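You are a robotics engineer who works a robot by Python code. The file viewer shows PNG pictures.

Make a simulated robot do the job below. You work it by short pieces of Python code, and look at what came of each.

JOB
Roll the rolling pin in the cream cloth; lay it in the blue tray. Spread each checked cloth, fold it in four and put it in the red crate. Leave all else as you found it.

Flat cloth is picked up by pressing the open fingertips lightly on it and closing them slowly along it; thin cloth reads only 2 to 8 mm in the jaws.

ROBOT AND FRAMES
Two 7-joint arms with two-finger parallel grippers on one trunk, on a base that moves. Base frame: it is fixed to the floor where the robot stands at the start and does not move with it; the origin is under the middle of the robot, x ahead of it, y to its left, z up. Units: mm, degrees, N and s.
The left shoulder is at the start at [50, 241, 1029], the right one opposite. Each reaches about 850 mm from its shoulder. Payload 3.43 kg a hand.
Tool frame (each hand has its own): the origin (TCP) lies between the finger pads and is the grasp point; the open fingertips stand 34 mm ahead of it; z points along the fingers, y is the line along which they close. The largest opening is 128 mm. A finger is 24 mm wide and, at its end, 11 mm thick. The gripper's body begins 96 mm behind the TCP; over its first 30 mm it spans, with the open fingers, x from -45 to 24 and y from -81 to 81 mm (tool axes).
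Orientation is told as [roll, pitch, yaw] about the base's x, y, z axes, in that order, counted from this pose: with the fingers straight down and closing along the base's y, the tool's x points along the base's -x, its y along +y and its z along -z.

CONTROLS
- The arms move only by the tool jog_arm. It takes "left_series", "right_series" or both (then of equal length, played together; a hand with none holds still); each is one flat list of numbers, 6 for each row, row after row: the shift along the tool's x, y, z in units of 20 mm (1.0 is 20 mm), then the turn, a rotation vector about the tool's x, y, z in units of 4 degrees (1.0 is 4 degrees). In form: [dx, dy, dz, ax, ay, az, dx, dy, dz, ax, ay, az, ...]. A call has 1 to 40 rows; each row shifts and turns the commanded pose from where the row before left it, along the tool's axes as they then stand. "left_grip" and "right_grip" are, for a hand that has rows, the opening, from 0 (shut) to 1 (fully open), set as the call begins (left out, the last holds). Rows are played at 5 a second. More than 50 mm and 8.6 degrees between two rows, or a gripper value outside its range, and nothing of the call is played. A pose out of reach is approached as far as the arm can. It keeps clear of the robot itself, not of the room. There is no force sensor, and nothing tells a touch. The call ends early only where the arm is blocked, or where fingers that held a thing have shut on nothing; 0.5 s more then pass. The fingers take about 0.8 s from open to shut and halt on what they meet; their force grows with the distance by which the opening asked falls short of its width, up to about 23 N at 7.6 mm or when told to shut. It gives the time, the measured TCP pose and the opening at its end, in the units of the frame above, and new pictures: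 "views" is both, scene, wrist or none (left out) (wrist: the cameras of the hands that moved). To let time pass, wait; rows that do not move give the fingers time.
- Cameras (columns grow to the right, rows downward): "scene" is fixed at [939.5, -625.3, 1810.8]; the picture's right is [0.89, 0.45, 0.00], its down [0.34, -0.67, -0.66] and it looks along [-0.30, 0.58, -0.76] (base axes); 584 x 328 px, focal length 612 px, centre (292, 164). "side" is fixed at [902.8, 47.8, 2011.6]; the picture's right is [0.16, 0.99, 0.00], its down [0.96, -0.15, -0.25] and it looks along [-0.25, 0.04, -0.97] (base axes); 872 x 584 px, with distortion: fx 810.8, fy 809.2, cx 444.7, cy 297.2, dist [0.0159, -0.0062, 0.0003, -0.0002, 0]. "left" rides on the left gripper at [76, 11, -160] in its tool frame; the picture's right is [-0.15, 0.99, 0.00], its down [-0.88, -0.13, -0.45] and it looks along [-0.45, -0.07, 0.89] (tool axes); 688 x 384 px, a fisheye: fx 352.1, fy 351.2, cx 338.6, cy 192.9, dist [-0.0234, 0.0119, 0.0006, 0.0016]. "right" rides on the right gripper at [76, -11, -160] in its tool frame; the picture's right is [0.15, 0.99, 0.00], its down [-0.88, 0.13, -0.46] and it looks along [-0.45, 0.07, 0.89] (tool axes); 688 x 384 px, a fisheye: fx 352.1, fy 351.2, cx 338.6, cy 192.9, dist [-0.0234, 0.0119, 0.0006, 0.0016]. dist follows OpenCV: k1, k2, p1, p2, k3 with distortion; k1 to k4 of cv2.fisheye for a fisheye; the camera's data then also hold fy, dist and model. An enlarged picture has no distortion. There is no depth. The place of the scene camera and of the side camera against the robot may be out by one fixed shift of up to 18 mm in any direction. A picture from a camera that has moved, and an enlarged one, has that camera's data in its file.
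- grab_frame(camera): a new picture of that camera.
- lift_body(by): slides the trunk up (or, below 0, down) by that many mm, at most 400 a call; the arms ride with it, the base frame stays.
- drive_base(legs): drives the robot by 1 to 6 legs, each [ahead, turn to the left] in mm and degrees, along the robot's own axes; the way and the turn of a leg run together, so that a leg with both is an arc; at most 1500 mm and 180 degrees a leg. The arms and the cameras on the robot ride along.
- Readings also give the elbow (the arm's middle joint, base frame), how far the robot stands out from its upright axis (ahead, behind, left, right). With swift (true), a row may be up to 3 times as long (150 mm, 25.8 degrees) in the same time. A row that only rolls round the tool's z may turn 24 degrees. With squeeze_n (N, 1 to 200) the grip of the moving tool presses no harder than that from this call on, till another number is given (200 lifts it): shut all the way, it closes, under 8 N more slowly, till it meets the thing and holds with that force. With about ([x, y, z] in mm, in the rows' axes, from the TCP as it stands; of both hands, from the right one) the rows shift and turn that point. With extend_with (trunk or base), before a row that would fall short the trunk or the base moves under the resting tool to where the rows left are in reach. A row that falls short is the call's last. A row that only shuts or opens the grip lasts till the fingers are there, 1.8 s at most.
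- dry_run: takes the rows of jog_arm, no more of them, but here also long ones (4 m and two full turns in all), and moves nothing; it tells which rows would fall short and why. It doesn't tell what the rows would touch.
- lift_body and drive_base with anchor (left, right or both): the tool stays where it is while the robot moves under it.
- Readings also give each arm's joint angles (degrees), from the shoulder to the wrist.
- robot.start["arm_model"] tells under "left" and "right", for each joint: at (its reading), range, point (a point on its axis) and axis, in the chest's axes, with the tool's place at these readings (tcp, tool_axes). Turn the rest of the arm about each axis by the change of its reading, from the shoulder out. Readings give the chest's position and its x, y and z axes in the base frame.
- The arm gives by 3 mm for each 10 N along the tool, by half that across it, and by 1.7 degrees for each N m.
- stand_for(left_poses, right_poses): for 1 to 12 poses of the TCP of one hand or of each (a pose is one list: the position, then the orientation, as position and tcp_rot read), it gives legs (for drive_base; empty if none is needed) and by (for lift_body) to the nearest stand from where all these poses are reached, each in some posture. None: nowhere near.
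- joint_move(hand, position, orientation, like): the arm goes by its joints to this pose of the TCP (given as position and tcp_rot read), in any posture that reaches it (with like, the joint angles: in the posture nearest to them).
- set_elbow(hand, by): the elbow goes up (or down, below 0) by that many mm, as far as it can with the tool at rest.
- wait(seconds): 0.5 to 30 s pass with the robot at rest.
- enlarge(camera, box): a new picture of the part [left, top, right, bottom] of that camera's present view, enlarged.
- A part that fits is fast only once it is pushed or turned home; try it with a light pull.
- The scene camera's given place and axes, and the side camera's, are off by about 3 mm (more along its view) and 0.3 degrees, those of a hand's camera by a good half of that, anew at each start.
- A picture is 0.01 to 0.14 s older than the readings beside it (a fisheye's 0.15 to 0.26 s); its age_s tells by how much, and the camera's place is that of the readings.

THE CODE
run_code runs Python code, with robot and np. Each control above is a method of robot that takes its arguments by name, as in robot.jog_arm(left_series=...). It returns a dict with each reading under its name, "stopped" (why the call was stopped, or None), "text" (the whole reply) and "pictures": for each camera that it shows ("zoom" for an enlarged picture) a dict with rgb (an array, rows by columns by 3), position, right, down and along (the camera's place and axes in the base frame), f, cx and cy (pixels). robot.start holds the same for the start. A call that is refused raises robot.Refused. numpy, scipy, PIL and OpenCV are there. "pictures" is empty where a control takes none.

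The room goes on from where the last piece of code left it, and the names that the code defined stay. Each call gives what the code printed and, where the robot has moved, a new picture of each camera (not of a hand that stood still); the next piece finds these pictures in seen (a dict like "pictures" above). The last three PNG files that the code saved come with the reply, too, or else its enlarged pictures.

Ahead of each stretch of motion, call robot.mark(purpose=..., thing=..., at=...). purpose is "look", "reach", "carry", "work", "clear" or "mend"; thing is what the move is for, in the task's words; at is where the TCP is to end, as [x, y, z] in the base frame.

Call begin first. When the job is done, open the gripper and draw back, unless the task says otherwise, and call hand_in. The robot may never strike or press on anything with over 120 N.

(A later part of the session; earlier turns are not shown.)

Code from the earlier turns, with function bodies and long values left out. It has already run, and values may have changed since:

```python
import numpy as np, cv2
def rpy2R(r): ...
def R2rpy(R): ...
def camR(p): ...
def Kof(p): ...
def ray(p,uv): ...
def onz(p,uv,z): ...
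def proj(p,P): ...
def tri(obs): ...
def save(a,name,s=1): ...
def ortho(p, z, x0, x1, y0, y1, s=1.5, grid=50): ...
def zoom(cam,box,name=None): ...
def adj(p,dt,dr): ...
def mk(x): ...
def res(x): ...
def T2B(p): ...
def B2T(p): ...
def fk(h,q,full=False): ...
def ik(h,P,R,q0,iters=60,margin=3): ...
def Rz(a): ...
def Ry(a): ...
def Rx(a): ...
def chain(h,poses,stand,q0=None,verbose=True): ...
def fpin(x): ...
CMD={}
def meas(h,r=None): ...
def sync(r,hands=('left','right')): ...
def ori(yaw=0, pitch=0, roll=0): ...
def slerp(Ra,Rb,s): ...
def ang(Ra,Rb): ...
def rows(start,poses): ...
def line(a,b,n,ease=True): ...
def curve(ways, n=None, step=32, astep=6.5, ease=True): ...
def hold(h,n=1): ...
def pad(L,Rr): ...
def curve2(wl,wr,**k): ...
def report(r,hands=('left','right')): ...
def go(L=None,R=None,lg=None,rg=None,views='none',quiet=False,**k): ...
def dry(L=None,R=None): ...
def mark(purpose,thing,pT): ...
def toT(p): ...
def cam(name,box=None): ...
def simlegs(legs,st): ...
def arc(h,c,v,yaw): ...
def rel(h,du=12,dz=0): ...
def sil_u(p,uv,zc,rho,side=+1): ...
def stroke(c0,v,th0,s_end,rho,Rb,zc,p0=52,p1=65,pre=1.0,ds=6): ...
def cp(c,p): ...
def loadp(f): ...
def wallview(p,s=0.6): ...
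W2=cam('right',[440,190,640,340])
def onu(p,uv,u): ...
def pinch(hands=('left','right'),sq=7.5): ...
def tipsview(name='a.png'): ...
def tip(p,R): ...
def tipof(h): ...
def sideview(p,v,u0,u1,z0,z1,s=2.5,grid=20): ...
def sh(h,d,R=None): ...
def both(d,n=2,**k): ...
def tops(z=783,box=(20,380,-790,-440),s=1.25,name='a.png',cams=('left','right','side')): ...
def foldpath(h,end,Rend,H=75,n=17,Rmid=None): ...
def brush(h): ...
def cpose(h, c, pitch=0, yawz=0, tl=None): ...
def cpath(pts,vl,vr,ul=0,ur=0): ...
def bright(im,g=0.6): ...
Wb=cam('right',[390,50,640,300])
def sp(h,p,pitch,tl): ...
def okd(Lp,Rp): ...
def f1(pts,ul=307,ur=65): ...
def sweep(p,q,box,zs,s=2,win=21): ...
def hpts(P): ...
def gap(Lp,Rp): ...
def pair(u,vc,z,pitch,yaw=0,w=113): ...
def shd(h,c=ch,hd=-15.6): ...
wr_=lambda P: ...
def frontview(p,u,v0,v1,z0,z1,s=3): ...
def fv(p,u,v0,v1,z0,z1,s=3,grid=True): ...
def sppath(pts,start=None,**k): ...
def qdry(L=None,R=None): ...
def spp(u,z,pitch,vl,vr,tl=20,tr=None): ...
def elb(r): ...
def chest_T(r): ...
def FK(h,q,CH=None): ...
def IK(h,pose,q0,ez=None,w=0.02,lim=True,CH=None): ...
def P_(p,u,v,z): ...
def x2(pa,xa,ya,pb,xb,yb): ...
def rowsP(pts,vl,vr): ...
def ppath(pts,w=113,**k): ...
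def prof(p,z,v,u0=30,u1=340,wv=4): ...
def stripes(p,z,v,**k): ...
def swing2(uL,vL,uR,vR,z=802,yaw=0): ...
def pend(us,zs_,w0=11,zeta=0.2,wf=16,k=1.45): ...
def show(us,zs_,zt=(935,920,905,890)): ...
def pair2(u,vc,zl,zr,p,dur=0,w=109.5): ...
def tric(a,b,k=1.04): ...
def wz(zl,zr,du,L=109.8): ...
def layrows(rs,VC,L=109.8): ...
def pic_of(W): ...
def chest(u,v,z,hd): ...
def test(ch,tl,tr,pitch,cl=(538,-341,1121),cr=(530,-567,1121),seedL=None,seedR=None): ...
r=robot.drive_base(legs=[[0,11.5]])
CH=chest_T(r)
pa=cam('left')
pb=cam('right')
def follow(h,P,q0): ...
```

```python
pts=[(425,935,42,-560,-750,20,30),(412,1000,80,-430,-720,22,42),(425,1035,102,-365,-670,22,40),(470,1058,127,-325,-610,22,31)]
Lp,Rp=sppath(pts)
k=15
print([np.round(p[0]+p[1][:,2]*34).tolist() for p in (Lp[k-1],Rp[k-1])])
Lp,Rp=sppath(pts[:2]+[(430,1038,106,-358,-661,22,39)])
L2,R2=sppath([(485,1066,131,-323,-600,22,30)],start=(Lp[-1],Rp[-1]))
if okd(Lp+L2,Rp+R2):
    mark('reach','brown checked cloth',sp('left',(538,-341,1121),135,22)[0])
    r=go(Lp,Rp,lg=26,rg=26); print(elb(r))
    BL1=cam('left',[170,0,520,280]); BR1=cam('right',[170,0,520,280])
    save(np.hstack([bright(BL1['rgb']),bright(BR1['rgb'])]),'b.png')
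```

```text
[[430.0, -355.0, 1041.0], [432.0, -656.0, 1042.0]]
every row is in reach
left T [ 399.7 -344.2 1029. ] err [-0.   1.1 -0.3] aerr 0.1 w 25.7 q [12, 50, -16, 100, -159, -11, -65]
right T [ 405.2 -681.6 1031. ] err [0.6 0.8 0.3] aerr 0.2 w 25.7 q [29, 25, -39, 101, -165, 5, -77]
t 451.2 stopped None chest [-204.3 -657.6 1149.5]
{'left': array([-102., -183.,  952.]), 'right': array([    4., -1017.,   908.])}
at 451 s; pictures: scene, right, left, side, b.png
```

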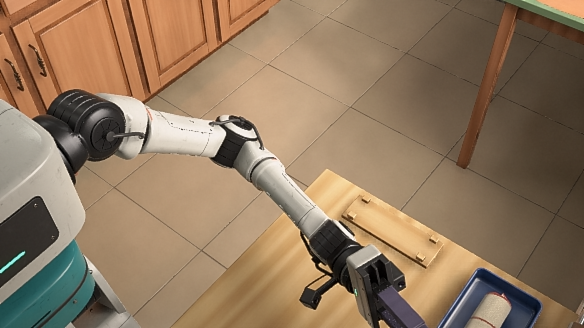

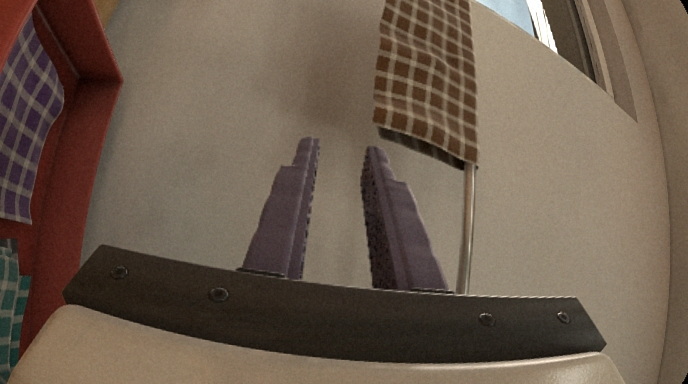

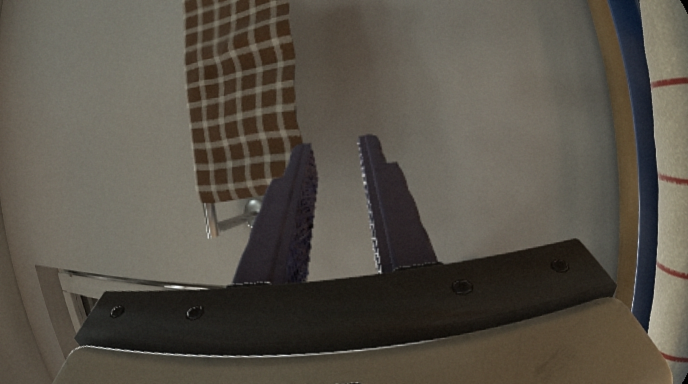

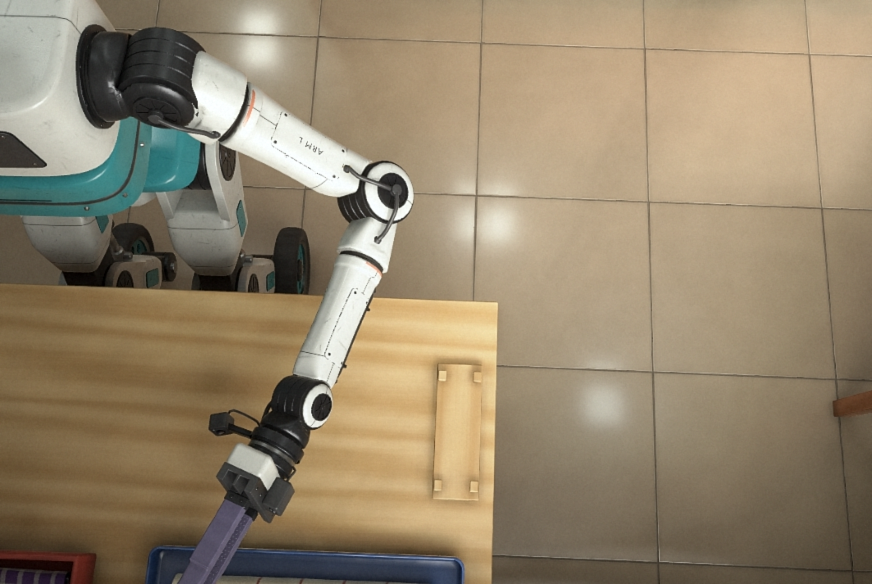

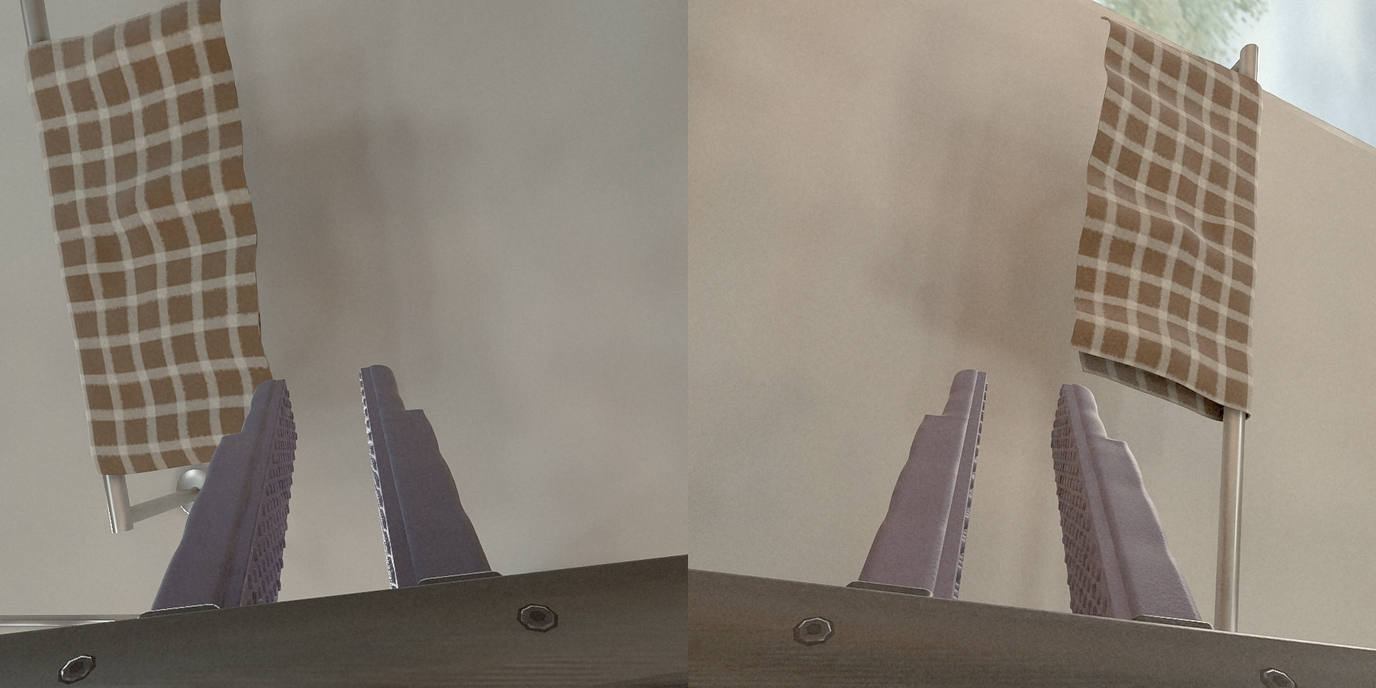

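```python
BL2=cam('left',[150,0,340,30+190]); BL3=cam('left',[130,0,430,60]) 
BR2=cam('right',[345,80,435,170]); BR3=cam('right',[360,0,460,40])
for p in (BL2,BL3,BR2,BR3): print(p['rgb'].shape,np.round(p['position']),p['f'],p['cx'],p['cy'])
save(np.hstack([bright(BL3['rgb']),bright(BR3['rgb'])]),'a.png')
save(np.hstack([bright(BL2['rgb']),bright(BR2['rgb'])]),'b.png')
```

```text
(688, 688, 3) [ 233. -355.  969.] 874.5 640.6 612.5
(688, 688, 3) [ 233. -355.  969.] 637.6 496.7 702.7
(688, 688, 3) [ 243. -723.  973.] 2471.8 -40.4 849.1
(688, 688, 3) [ 243. -723.  973.] 2013.0 -131.4 1467.6
at 451 s; pictures: a.png, b.png
```

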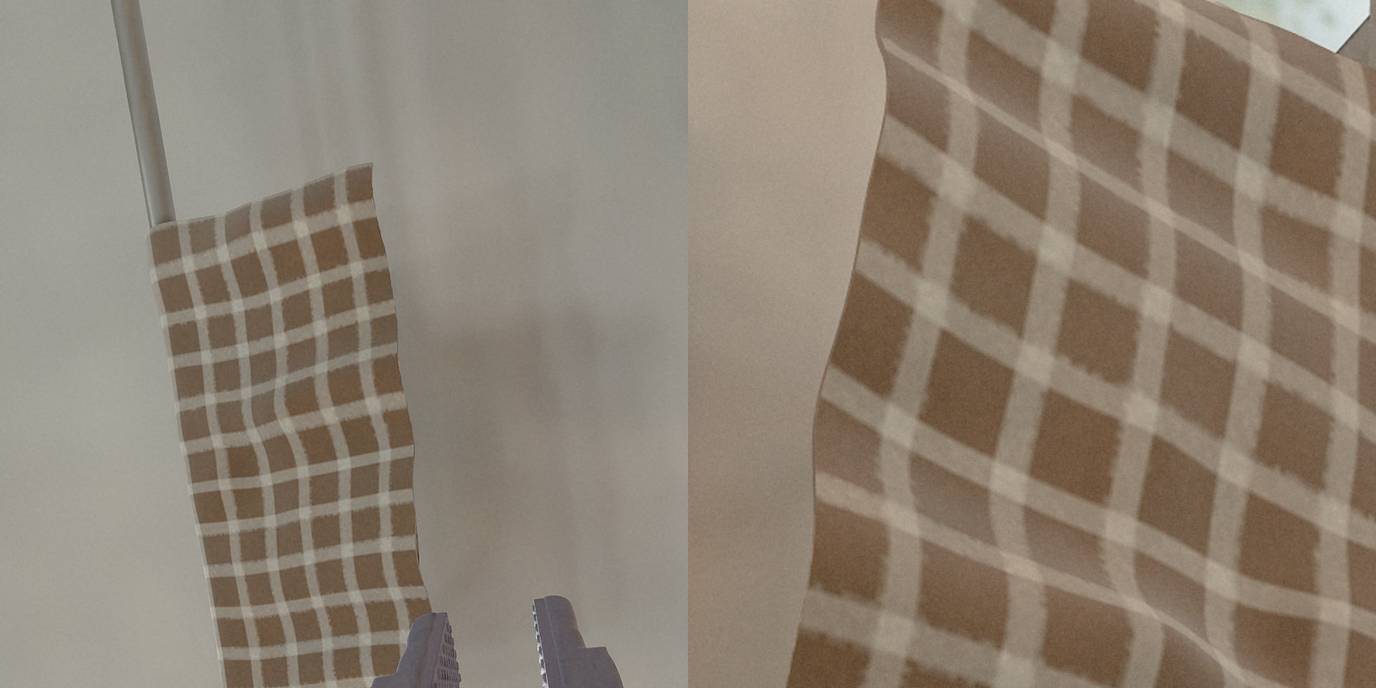

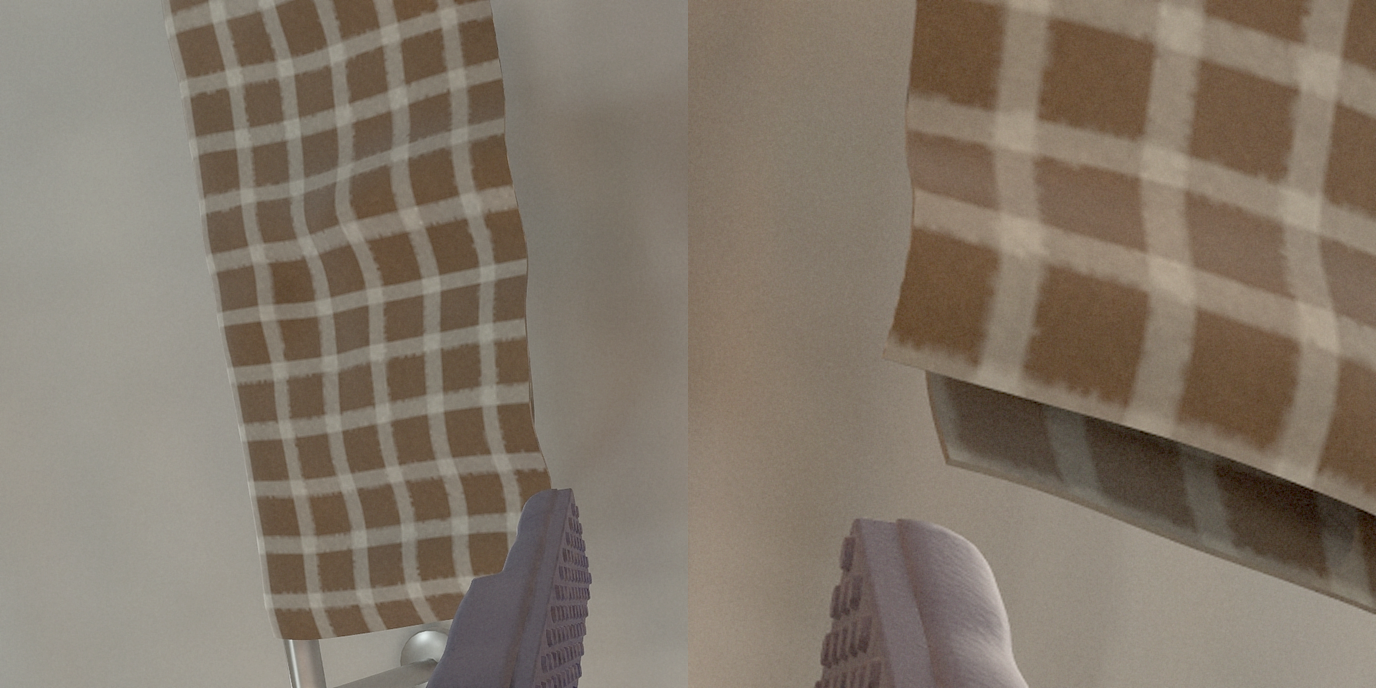

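```python
print('R front',tri([(BL3,(373,163)),(BR2,(196,357))]), tri([(BL3,(373,163)),(BR2,(196,357)),(Wb,(825-688,356))]))
print('k1',tri([(BL3,(374,203)),(BR2,(226,208))])); print('k2',tri([(BL3,(387,260)),(BR2,(220,110))]))
print('R back',tri([(BR2,(260,463)),(Wb,(835-688,378))]))
print('L front',tri([(BR1,(414,17)),(W2,(505,258))]))
BR4=cam('right',[345,0,440,10]); 
BR5=cam('right',[300,0,560,10])
save(np.hstack([bright(BR5['rgb']),bright(BR1['rgb'])]),'a.png')
save(np.hstack([fv(p,528,-610,-300,1080,1250,s=2.2) for p in (BL1,BR1)]),'b.png')
```

```text
R front (array([ 524.1, -585.9, 1098.9]), [0.1, 0.1]) (array([ 526.4, -584.8, 1101.1]), [2.9, 1.0, 3.3])
k1 (array([ 519.9, -566. , 1099.3]), [0.0, 0.0])
k2 (array([ 529.7, -546.3, 1101.2]), [0.0, 0.0])
R back (array([ 540.6, -590.6, 1117.9]), [0.3, 0.3])
L front (array([ 536.5, -324.4, 1102.8]), [0.2, 0.2])
at 451 s; pictures: a.png, b.png
```

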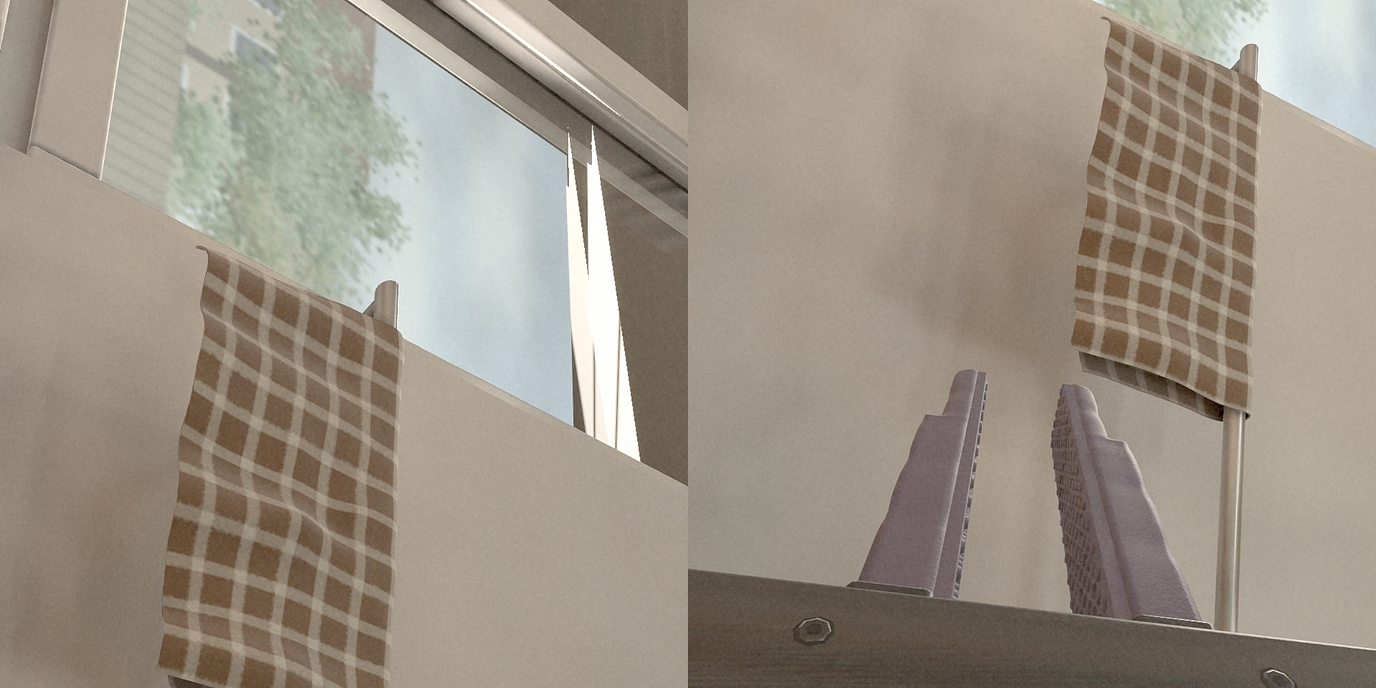

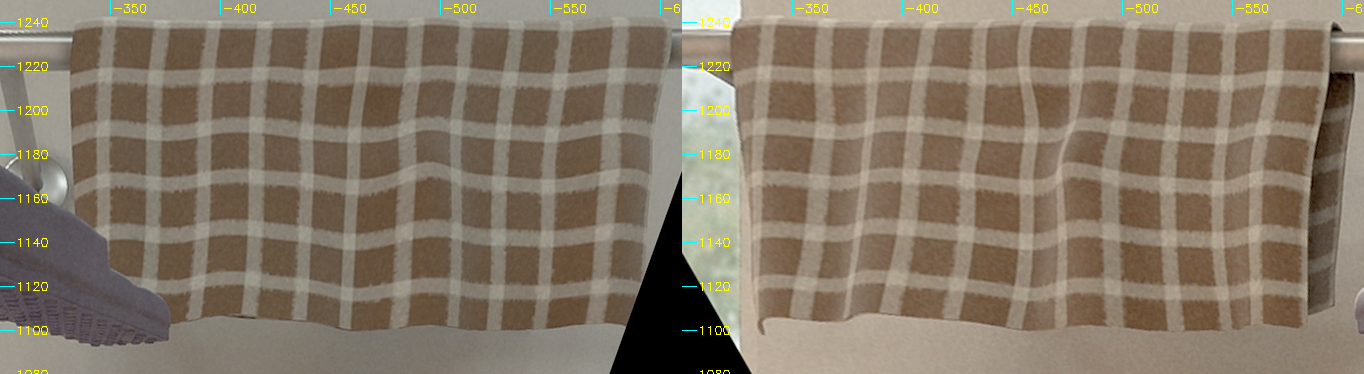

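```python
Lt=sp('left',(490,-320,1068),133,22); Rt=sp('right',(487,-600,1067),133,29)
L2,R2=curve2([CMD['left'],Lt],[CMD['right'],Rt],astep=5)
L3=line(Lt,sp('left',(530,-339,1121),135,22),4); R3=line(Rt,sp('right',(525,-572,1118),135,27),4)
t=qdry(L2+L3,R2+R3); print(len(L2),t)
if 'short' not in t:
    r=go(L2,R2); print(elb(r))
    BL4=cam('left',[220,60,420,260]); BR4=cam('right',[260,60,460,260])
    save(np.hstack([bright(BL4['rgb']),bright(BR4['rgb'])]),'b.png')
```

```text
6 every row is in reach
left T [ 466.6 -306.9 1045.5] err [-0.4  0.3 -1. ] aerr 0.3 w 25.7 q [41, 38, -41, 52, -153, -58, -76]
right T [ 465.3 -615.6 1047.4] err [0.1 0.9 0.7] aerr 0.2 w 25.7 q [40, 2, -42, 59, -157, -37, -110]
t 452.9 stopped None chest [-204.6 -657.5 1149.7]
{'left': array([  17., -232.,  970.]), 'right': array([  62., -890.,  923.])}
at 453 s; pictures: scene, right, left, side, b.png
```

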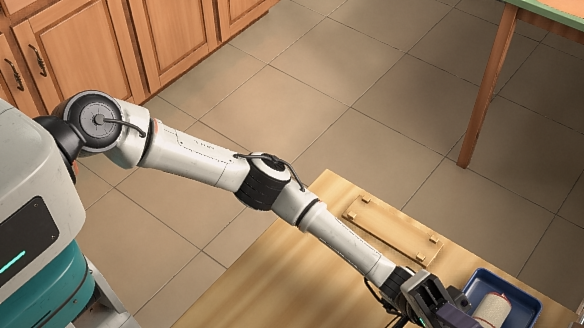

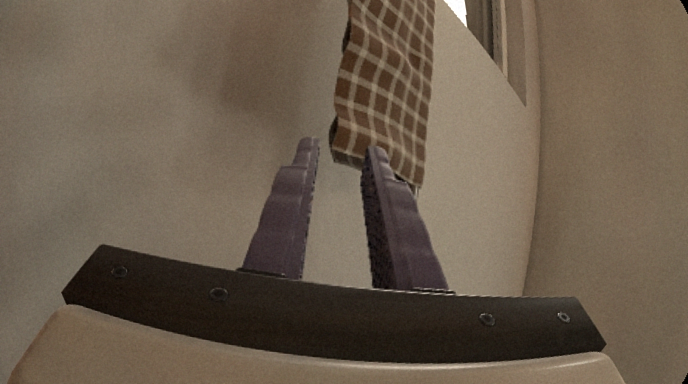

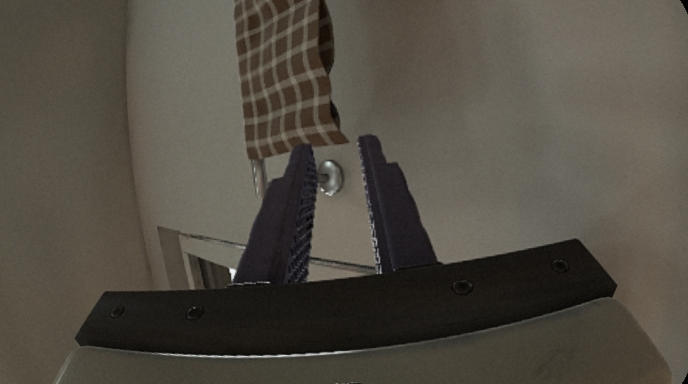

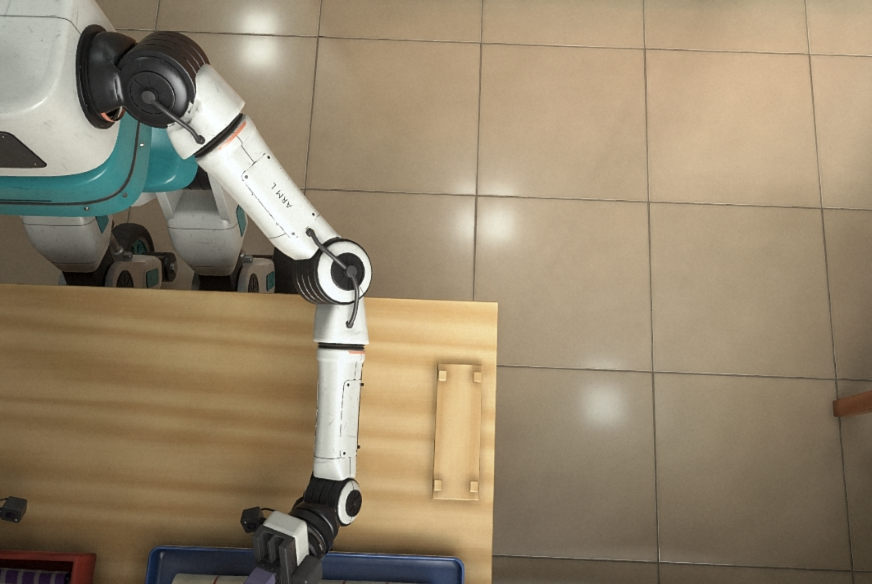

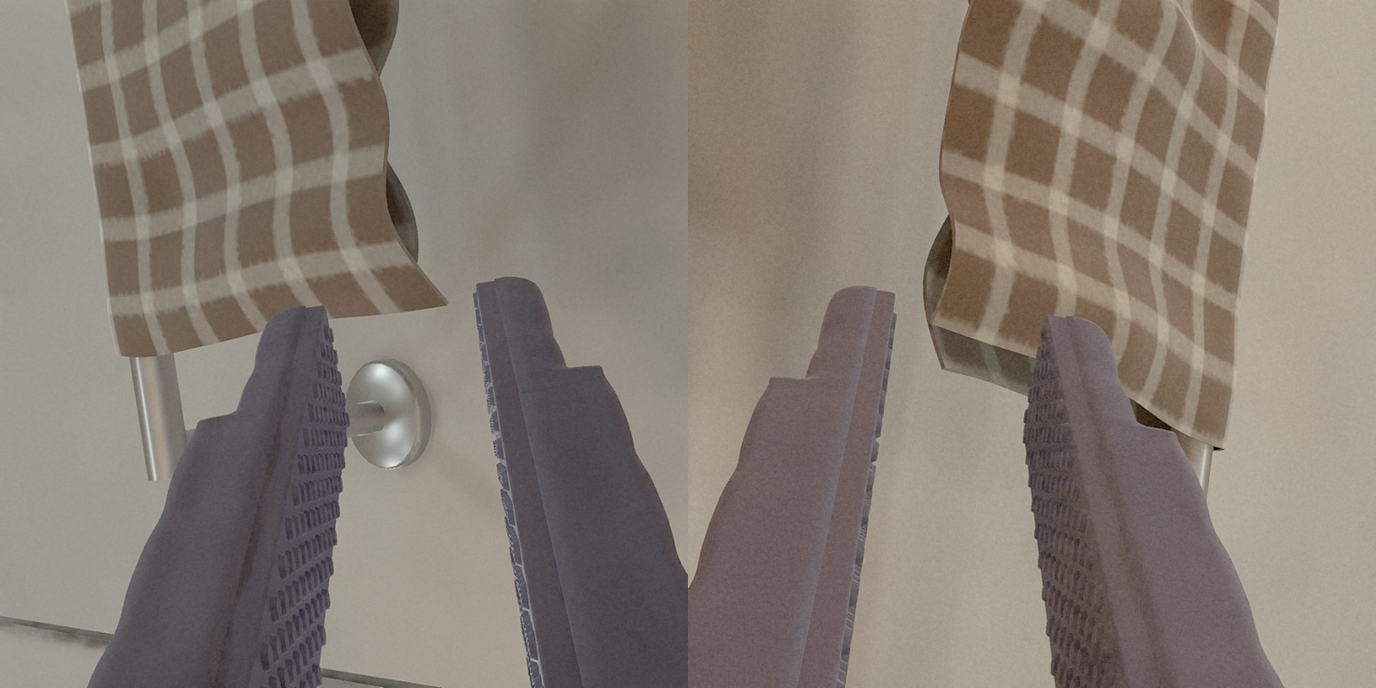

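```python
print('L front',tri([(BL4,(447,304)),(BR1,(414,17))]), tri([(BL4,(447,304)),(W2,(505,258))]))
print('k9',tri([(BL4,(372,62)),(BL2,(545,462))]))
print('k11,k10 at z1103',np.round(onz(BL4,[(405,252),(385,172)],1103),1))
print('back bulge',[np.round(onz(BL4,[(417,232),(397,20)],z),1) for z in (1114,1118)])
print('R front',tri([(BR4,(932-688,322)),(BL3,(373,163))]), 'back',tri([(BR4,(942-688,368)),(Wb,(835-688,378))]),tri([(BR4,(942-688,368)),(BR2,(260,463))]))
print('R back bulge',np.round(onz(BR4,[(923-688,285),(938-688,225)],1118),1),'front k1',np.round(onz(BR4,[(953-688,238)],1099.5),1))
print('left edge up',[np.round(onu(BL4,[(400,312),(312,318)],u),1) for u in (532,537)])
```

```text
L front (array([ 532.8, -331.3, 1099.8]), [1.5, 1.5]) (array([ 531.7, -330.3, 1099.5]), [2.5, 2.5])
k9 (array([ 522.5, -386.8, 1101.6]), [0.4, 0.4])
k11,k10 at z1103 [[ 526.6 -344.7 1103. ]
 [ 523.6 -363.  1103. ]]
back bulge [array([[ 542.2, -351.1, 1114. ],
       [ 544.8, -402.9, 1114. ]]), array([[ 546.2, -351.8, 1118. ],
       [ 548.8, -404.6, 1118. ]])]
R front (array([ 523.9, -585.2, 1098.1]), [0.6, 0.6]) back (array([ 539.2, -591.4, 1118.3]), [0.8, 0.8]) (array([ 537.3, -592.5, 1116.3]), [0.1, 0.1])
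R back bulge [[ 549.8 -570.5 1118. ]
 [ 547.2 -554.9 1118. ]] front k1 [[ 522.9 -564.9 1099.5]]
left edge up [array([[ 532. , -331.8, 1113.1],
       [ 532. , -334.5, 1146.9]]), array([[ 537. , -332.2, 1118.3],
       [ 537. , -335. , 1153.1]])]
at 453 s; pictures: none, as the robot has not moved
```

```python
Lw=[CMD['left'],sp('left',(512,-333,1086),134,22),sp('left',(529.5,-342.5,1103.5),135,22),sp('left',(529.5,-344,1119),135,22)]
Rw=[CMD['right'],sp('right',(508,-585,1085),134,28),sp('right',(525.5,-574,1102),135,27),sp('right',(524.5,-572.5,1117),135,27)]
Lp,Rp=curve2(Lw,Rw,n=9)
if okd(Lp,Rp):
    r=go(Lp,Rp)
    pa=cam('left',[250,80,430,260]); pb=cam('right',[250,80,430,260])
    save(np.hstack([bright(pa['rgb']),bright(pb['rgb'])]),'b.png')
```

```text
every row is in reach
left T [ 507.3 -330.8 1096.2] err [ 0.   0.4 -0.5] aerr 0.3 w 25.7 q [56, 36, -57, 45, -140, -58, -79]
right T [ 503.5 -587.  1095.6] err [0.4 0.9 0. ] aerr 0.2 w 25.7 q [54, -3, -52, 44, -140, -43, -116]
t 455.0 stopped None chest [-204.2 -657.5 1149.7]
at 455 s; pictures: scene, right, left, side, b.png
```

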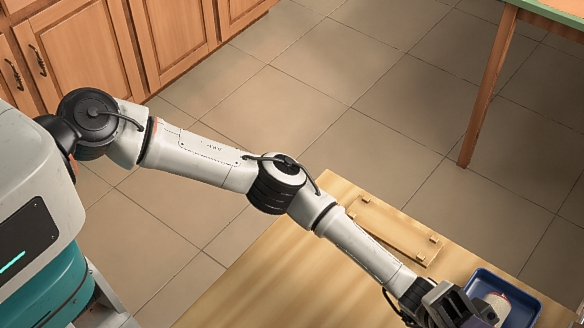

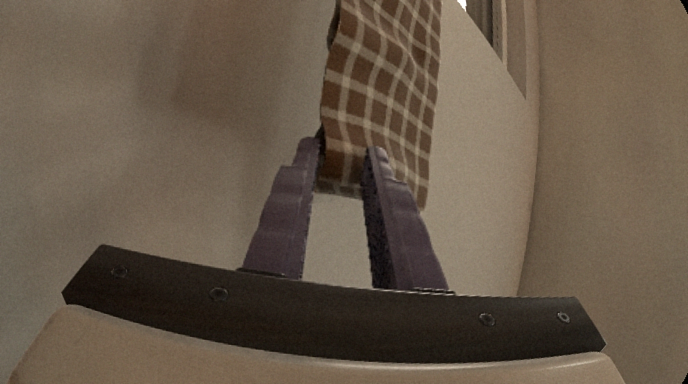

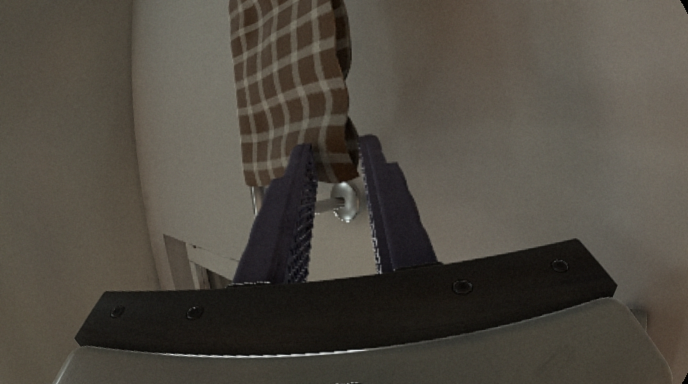

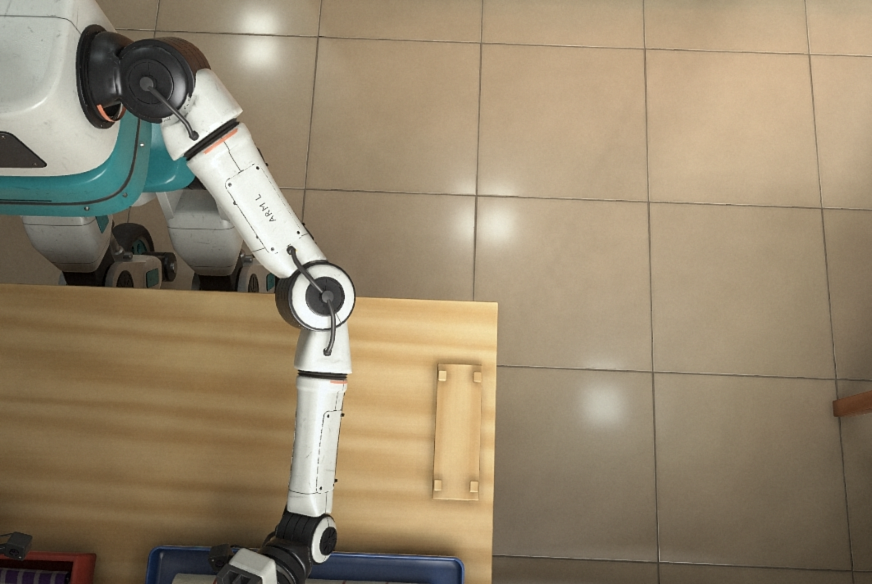

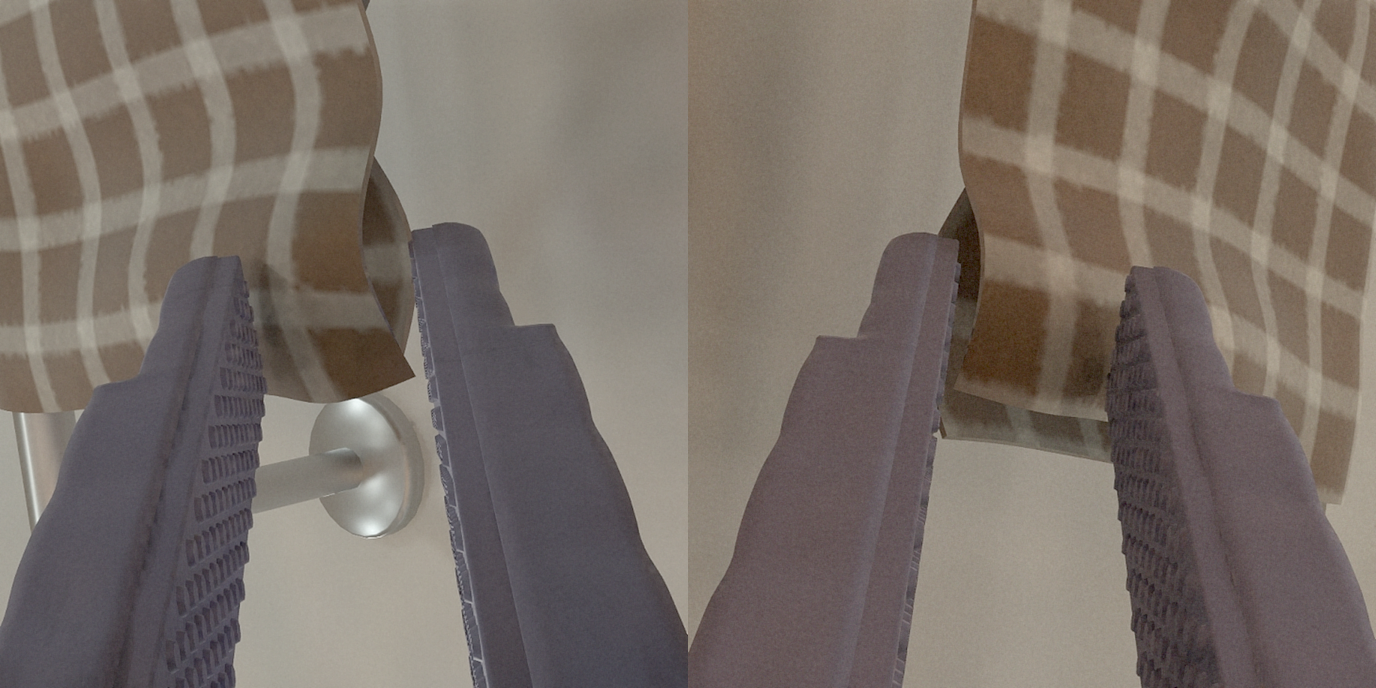

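```python
r=go(hold('left'),hold('right'),lg=0,rg=0,squeeze_n=7.5)
pa=cam('left',[250,80,430,260]); pb=cam('right',[250,80,430,260])
save(np.hstack([bright(pa['rgb']),bright(pb['rgb'])]),'b.png')
for trs in ((32,36,34,26),(36,42,38,26),(28,28,26,22)):
  for cs in ((-460,-490,-550,-610),(-459,-465,-500,-590)):
    hw=(114.5,115.5,116.5,118)
    pts=[(u,z,p,c+w,c-w,22 if i<2 else 20,t) for i,((u,z,p),c,w,t) in enumerate(zip([(475,1135,114),(412,1150,82),(350,1150,52),(298,1135,30)],cs,hw,trs))]+[(284,1066,10,-635+118.5,-635-118.5,20,20)]
    Lp,Rp=sppath(pts)
    print(trs,cs,len(Lp),qdry(Lp,Rp)[:200])
```

```text
left T [ 507.1 -330.7 1096. ] err [-0.1  0.5 -0.7] aerr 0.3 w 10.5 q [56, 36, -57, 45, -140, -58, -79]
right T [ 503.4 -587.  1095.4] err [ 0.3  0.9 -0.2] aerr 0.2 w 10.5 q [54, -3, -52, 44, -140, -43, -116]
t 456.8 stopped None chest [-204.2 -657.5 1149.7]
(32, 36, 34, 26) (-460, -490, -550, -610) 21 right hand would fall short: row 14, 15, 16, 17, 18, 19, 20, 21 (row 14: joint 3, 7 at its end (1 is at the shoulder); short by 18.0 mm and 6.0 degrees; another posture of the arm reaches the last pos
(32, 36, 34, 26) (-459, -465, -500, -590) 21 right hand would fall short: row 14, 15, 16, 17, 18, 19, 20, 21 (row 14: joint 3, 7 at its end (1 is at the shoulder); short by 12.0 mm and 4.0 degrees; another posture of the arm reaches the last pos
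(36, 42, 38, 26) (-460, -490, -550, -610) 21 every row is in reach
(36, 42, 38, 26) (-459, -465, -500, -590) 21 every row is in reach
(28, 28, 26, 22) (-460, -490, -550, -610) 20 right hand would fall short: row 13, 14, 15, 16, 17, 18, 19, 20 (row 13: joint 3, 7 at its end (1 is at the shoulder); short by 7.0 mm and 3.0 degrees; another posture of the arm reaches the last pose
(28, 28, 26, 22) (-459, -465, -500, -590) 20 right hand would fall short: row 13, 14, 15, 16, 17, 18, 19, 20 (row 13: joint 7 at its end (1 is at the shoulder); short by 5.0 mm and 2.0 degrees; another posture of the arm reaches the last pose; w
at 457 s; pictures: scene, right, left, side, b.png
```

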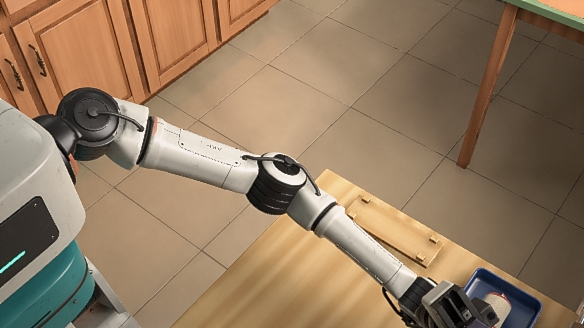

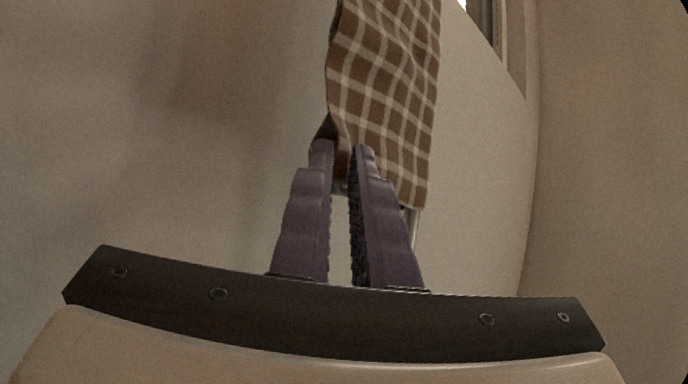

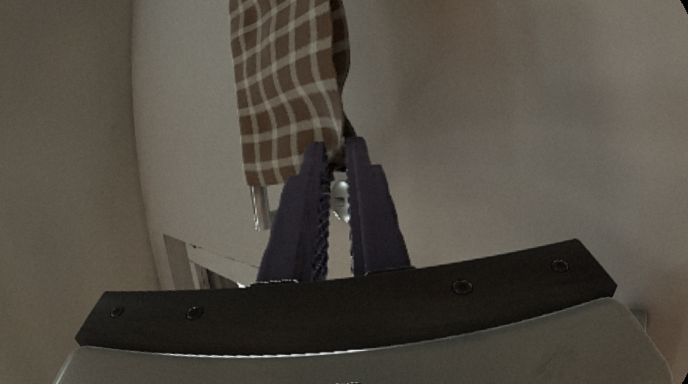

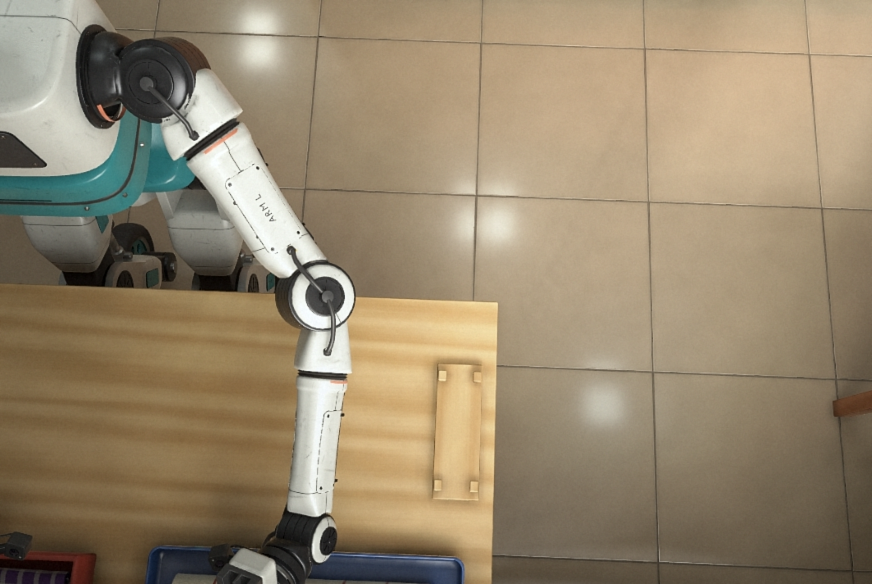

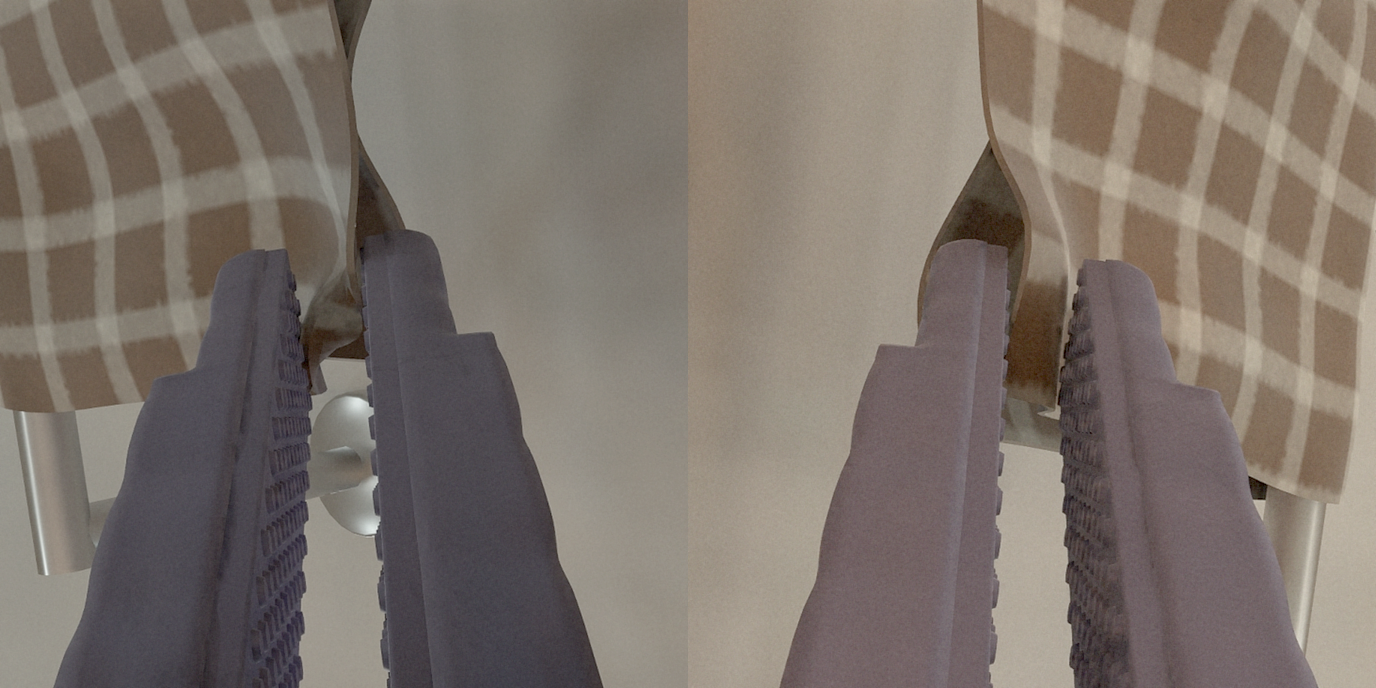

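```python
VS=-600
cs=(-459,-463,-490,-560); hw=(114.5,115.5,116.5,118); trs=(36,42,38,26)
pts=[(u,z,p,c+w,c-w,22 if i<2 else 20,t) for i,((u,z,p),c,w,t) in enumerate(zip([(475,1138,114),(412,1158,82),(350,1160,52),(298,1143,30)],cs,hw,trs))]+[(284,1066,10,VS+118.5,VS-118.5,20,20)]
Lp,Rp=sppath(pts,step=26)
t=qdry(Lp,Rp); print(len(Lp),t,min(gap(Lp,Rp)))
if 'short' not in t:
    mark('carry','brown checked cloth',Lp[-1][0])
    r=go(Lp,Rp); print(elb(r))
    pa=cam('left',[170,0,520,280]); pb=cam('right',[170,0,520,280])
    save(np.hstack([bright(pa['rgb']),bright(pb['rgb'])]),'b.png')
```

```text
21 every row is in reach 171
left T [ 278.8 -469.9 1097.3] err [ 0.3 -0.  -0.2] aerr 0.3 w 8.6 q [87, 45, -55, 97, -82, 102, -38]
right T [ 278.2 -729.6 1097.8] err [-0.3  0.5  0.3] aerr 0.1 w 8.4 q [80, 24, -43, 97, -97, 110, -25]
t 461.7 stopped None chest [-204.3 -657.5 1149.7]
{'left': array([  71., -205., 1151.]), 'right': array([  137., -1008.,  1113.])}
at 462 s; pictures: scene, right, left, side, b.png
```

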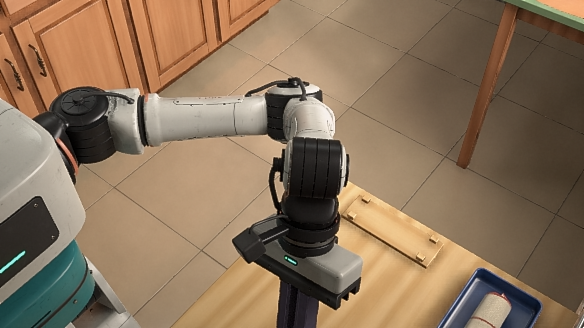

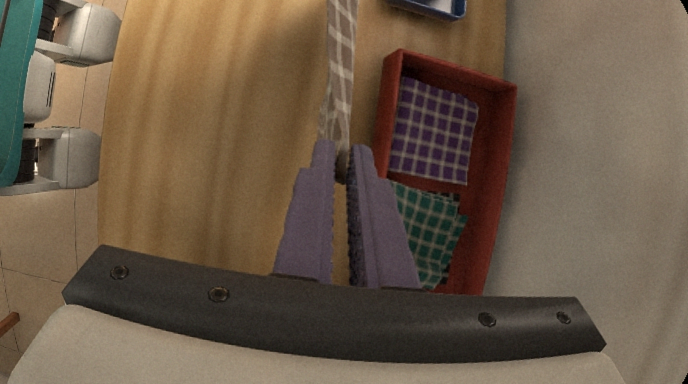

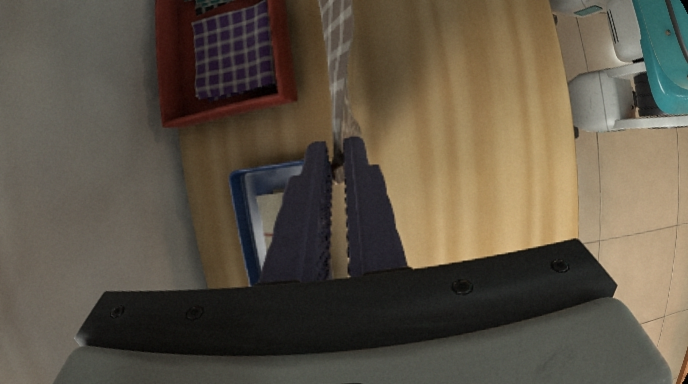

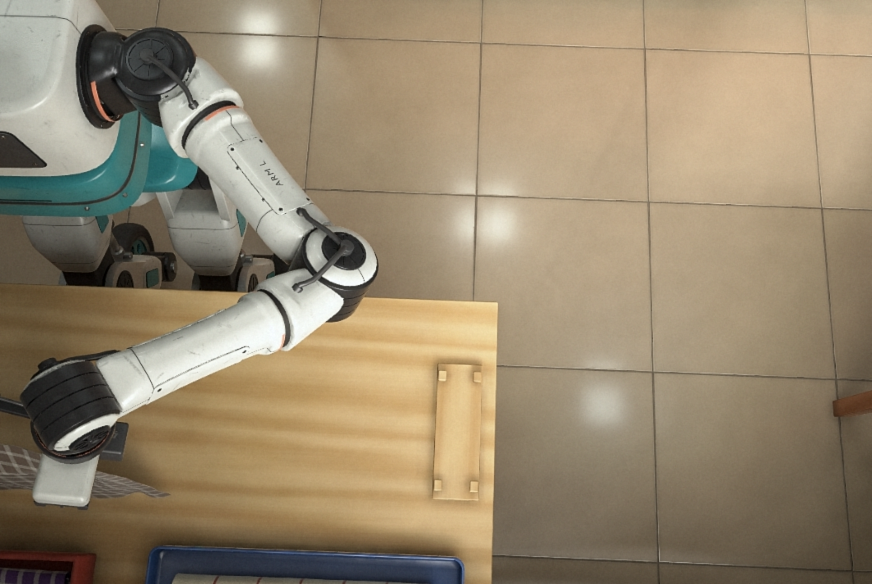

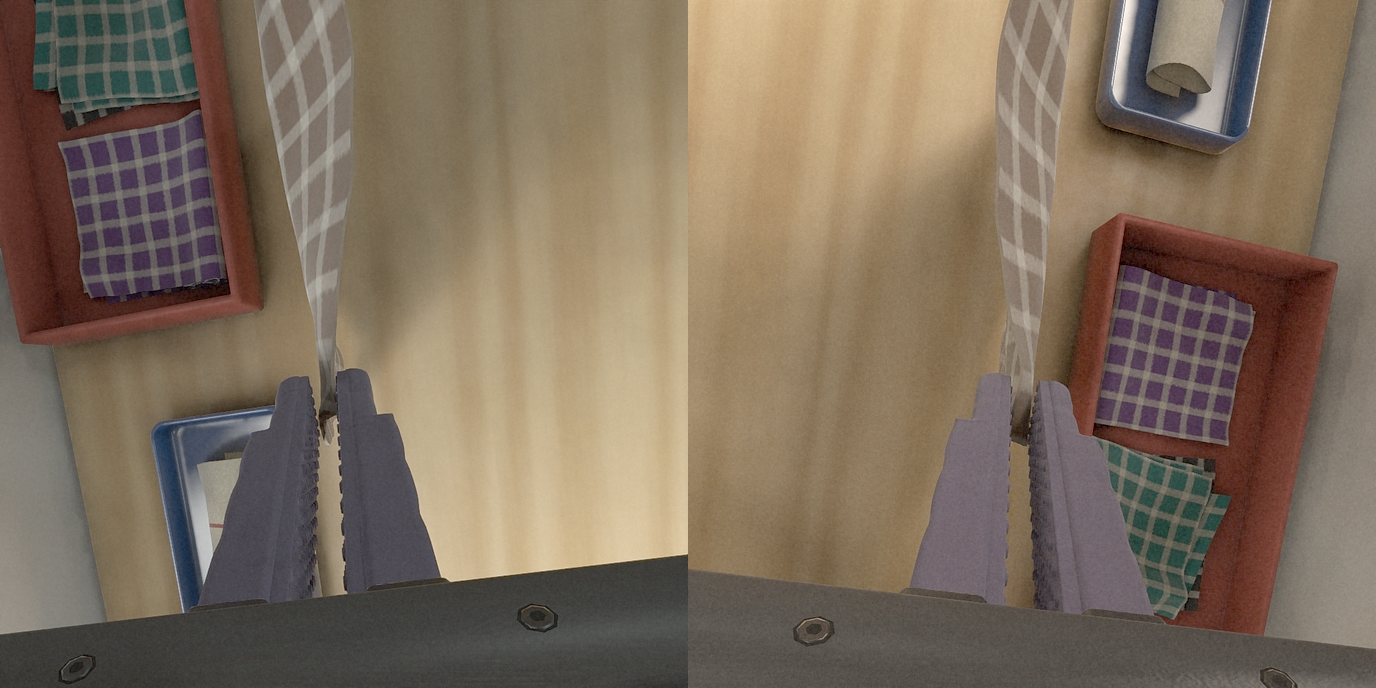

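```python
zs=cam('side',[0,400,200,534]); save(bright(zs['rgb'],0.7),'a.png')
ps_=cam('side'); print(np.round(onz(ps_,[(170,495)],805)))
sw=[(310,1060,12),(338,1059,15),(300,1031,16),(263,998,16),(229,963,15),(197,928,13),(167,893,10),(139,860,7),(114,830,4),(94,805,1.5),(79,791,0),(73,788.5,0)]
Lp,Rp=rowsP(sw,VS+118.5,VS-118.5)
print(qdry(Lp,Rp))
pa=cam('left',[230,0,450,60]); pb=cam('right',[230,0,450,60])
save(np.hstack([bright(pa['rgb']),bright(pb['rgb'])]),'b.png')
```

```text
[[ 308. -463.  805.]]
every row is in reach
at 465 s; pictures: scene, side, a.png, b.png
```

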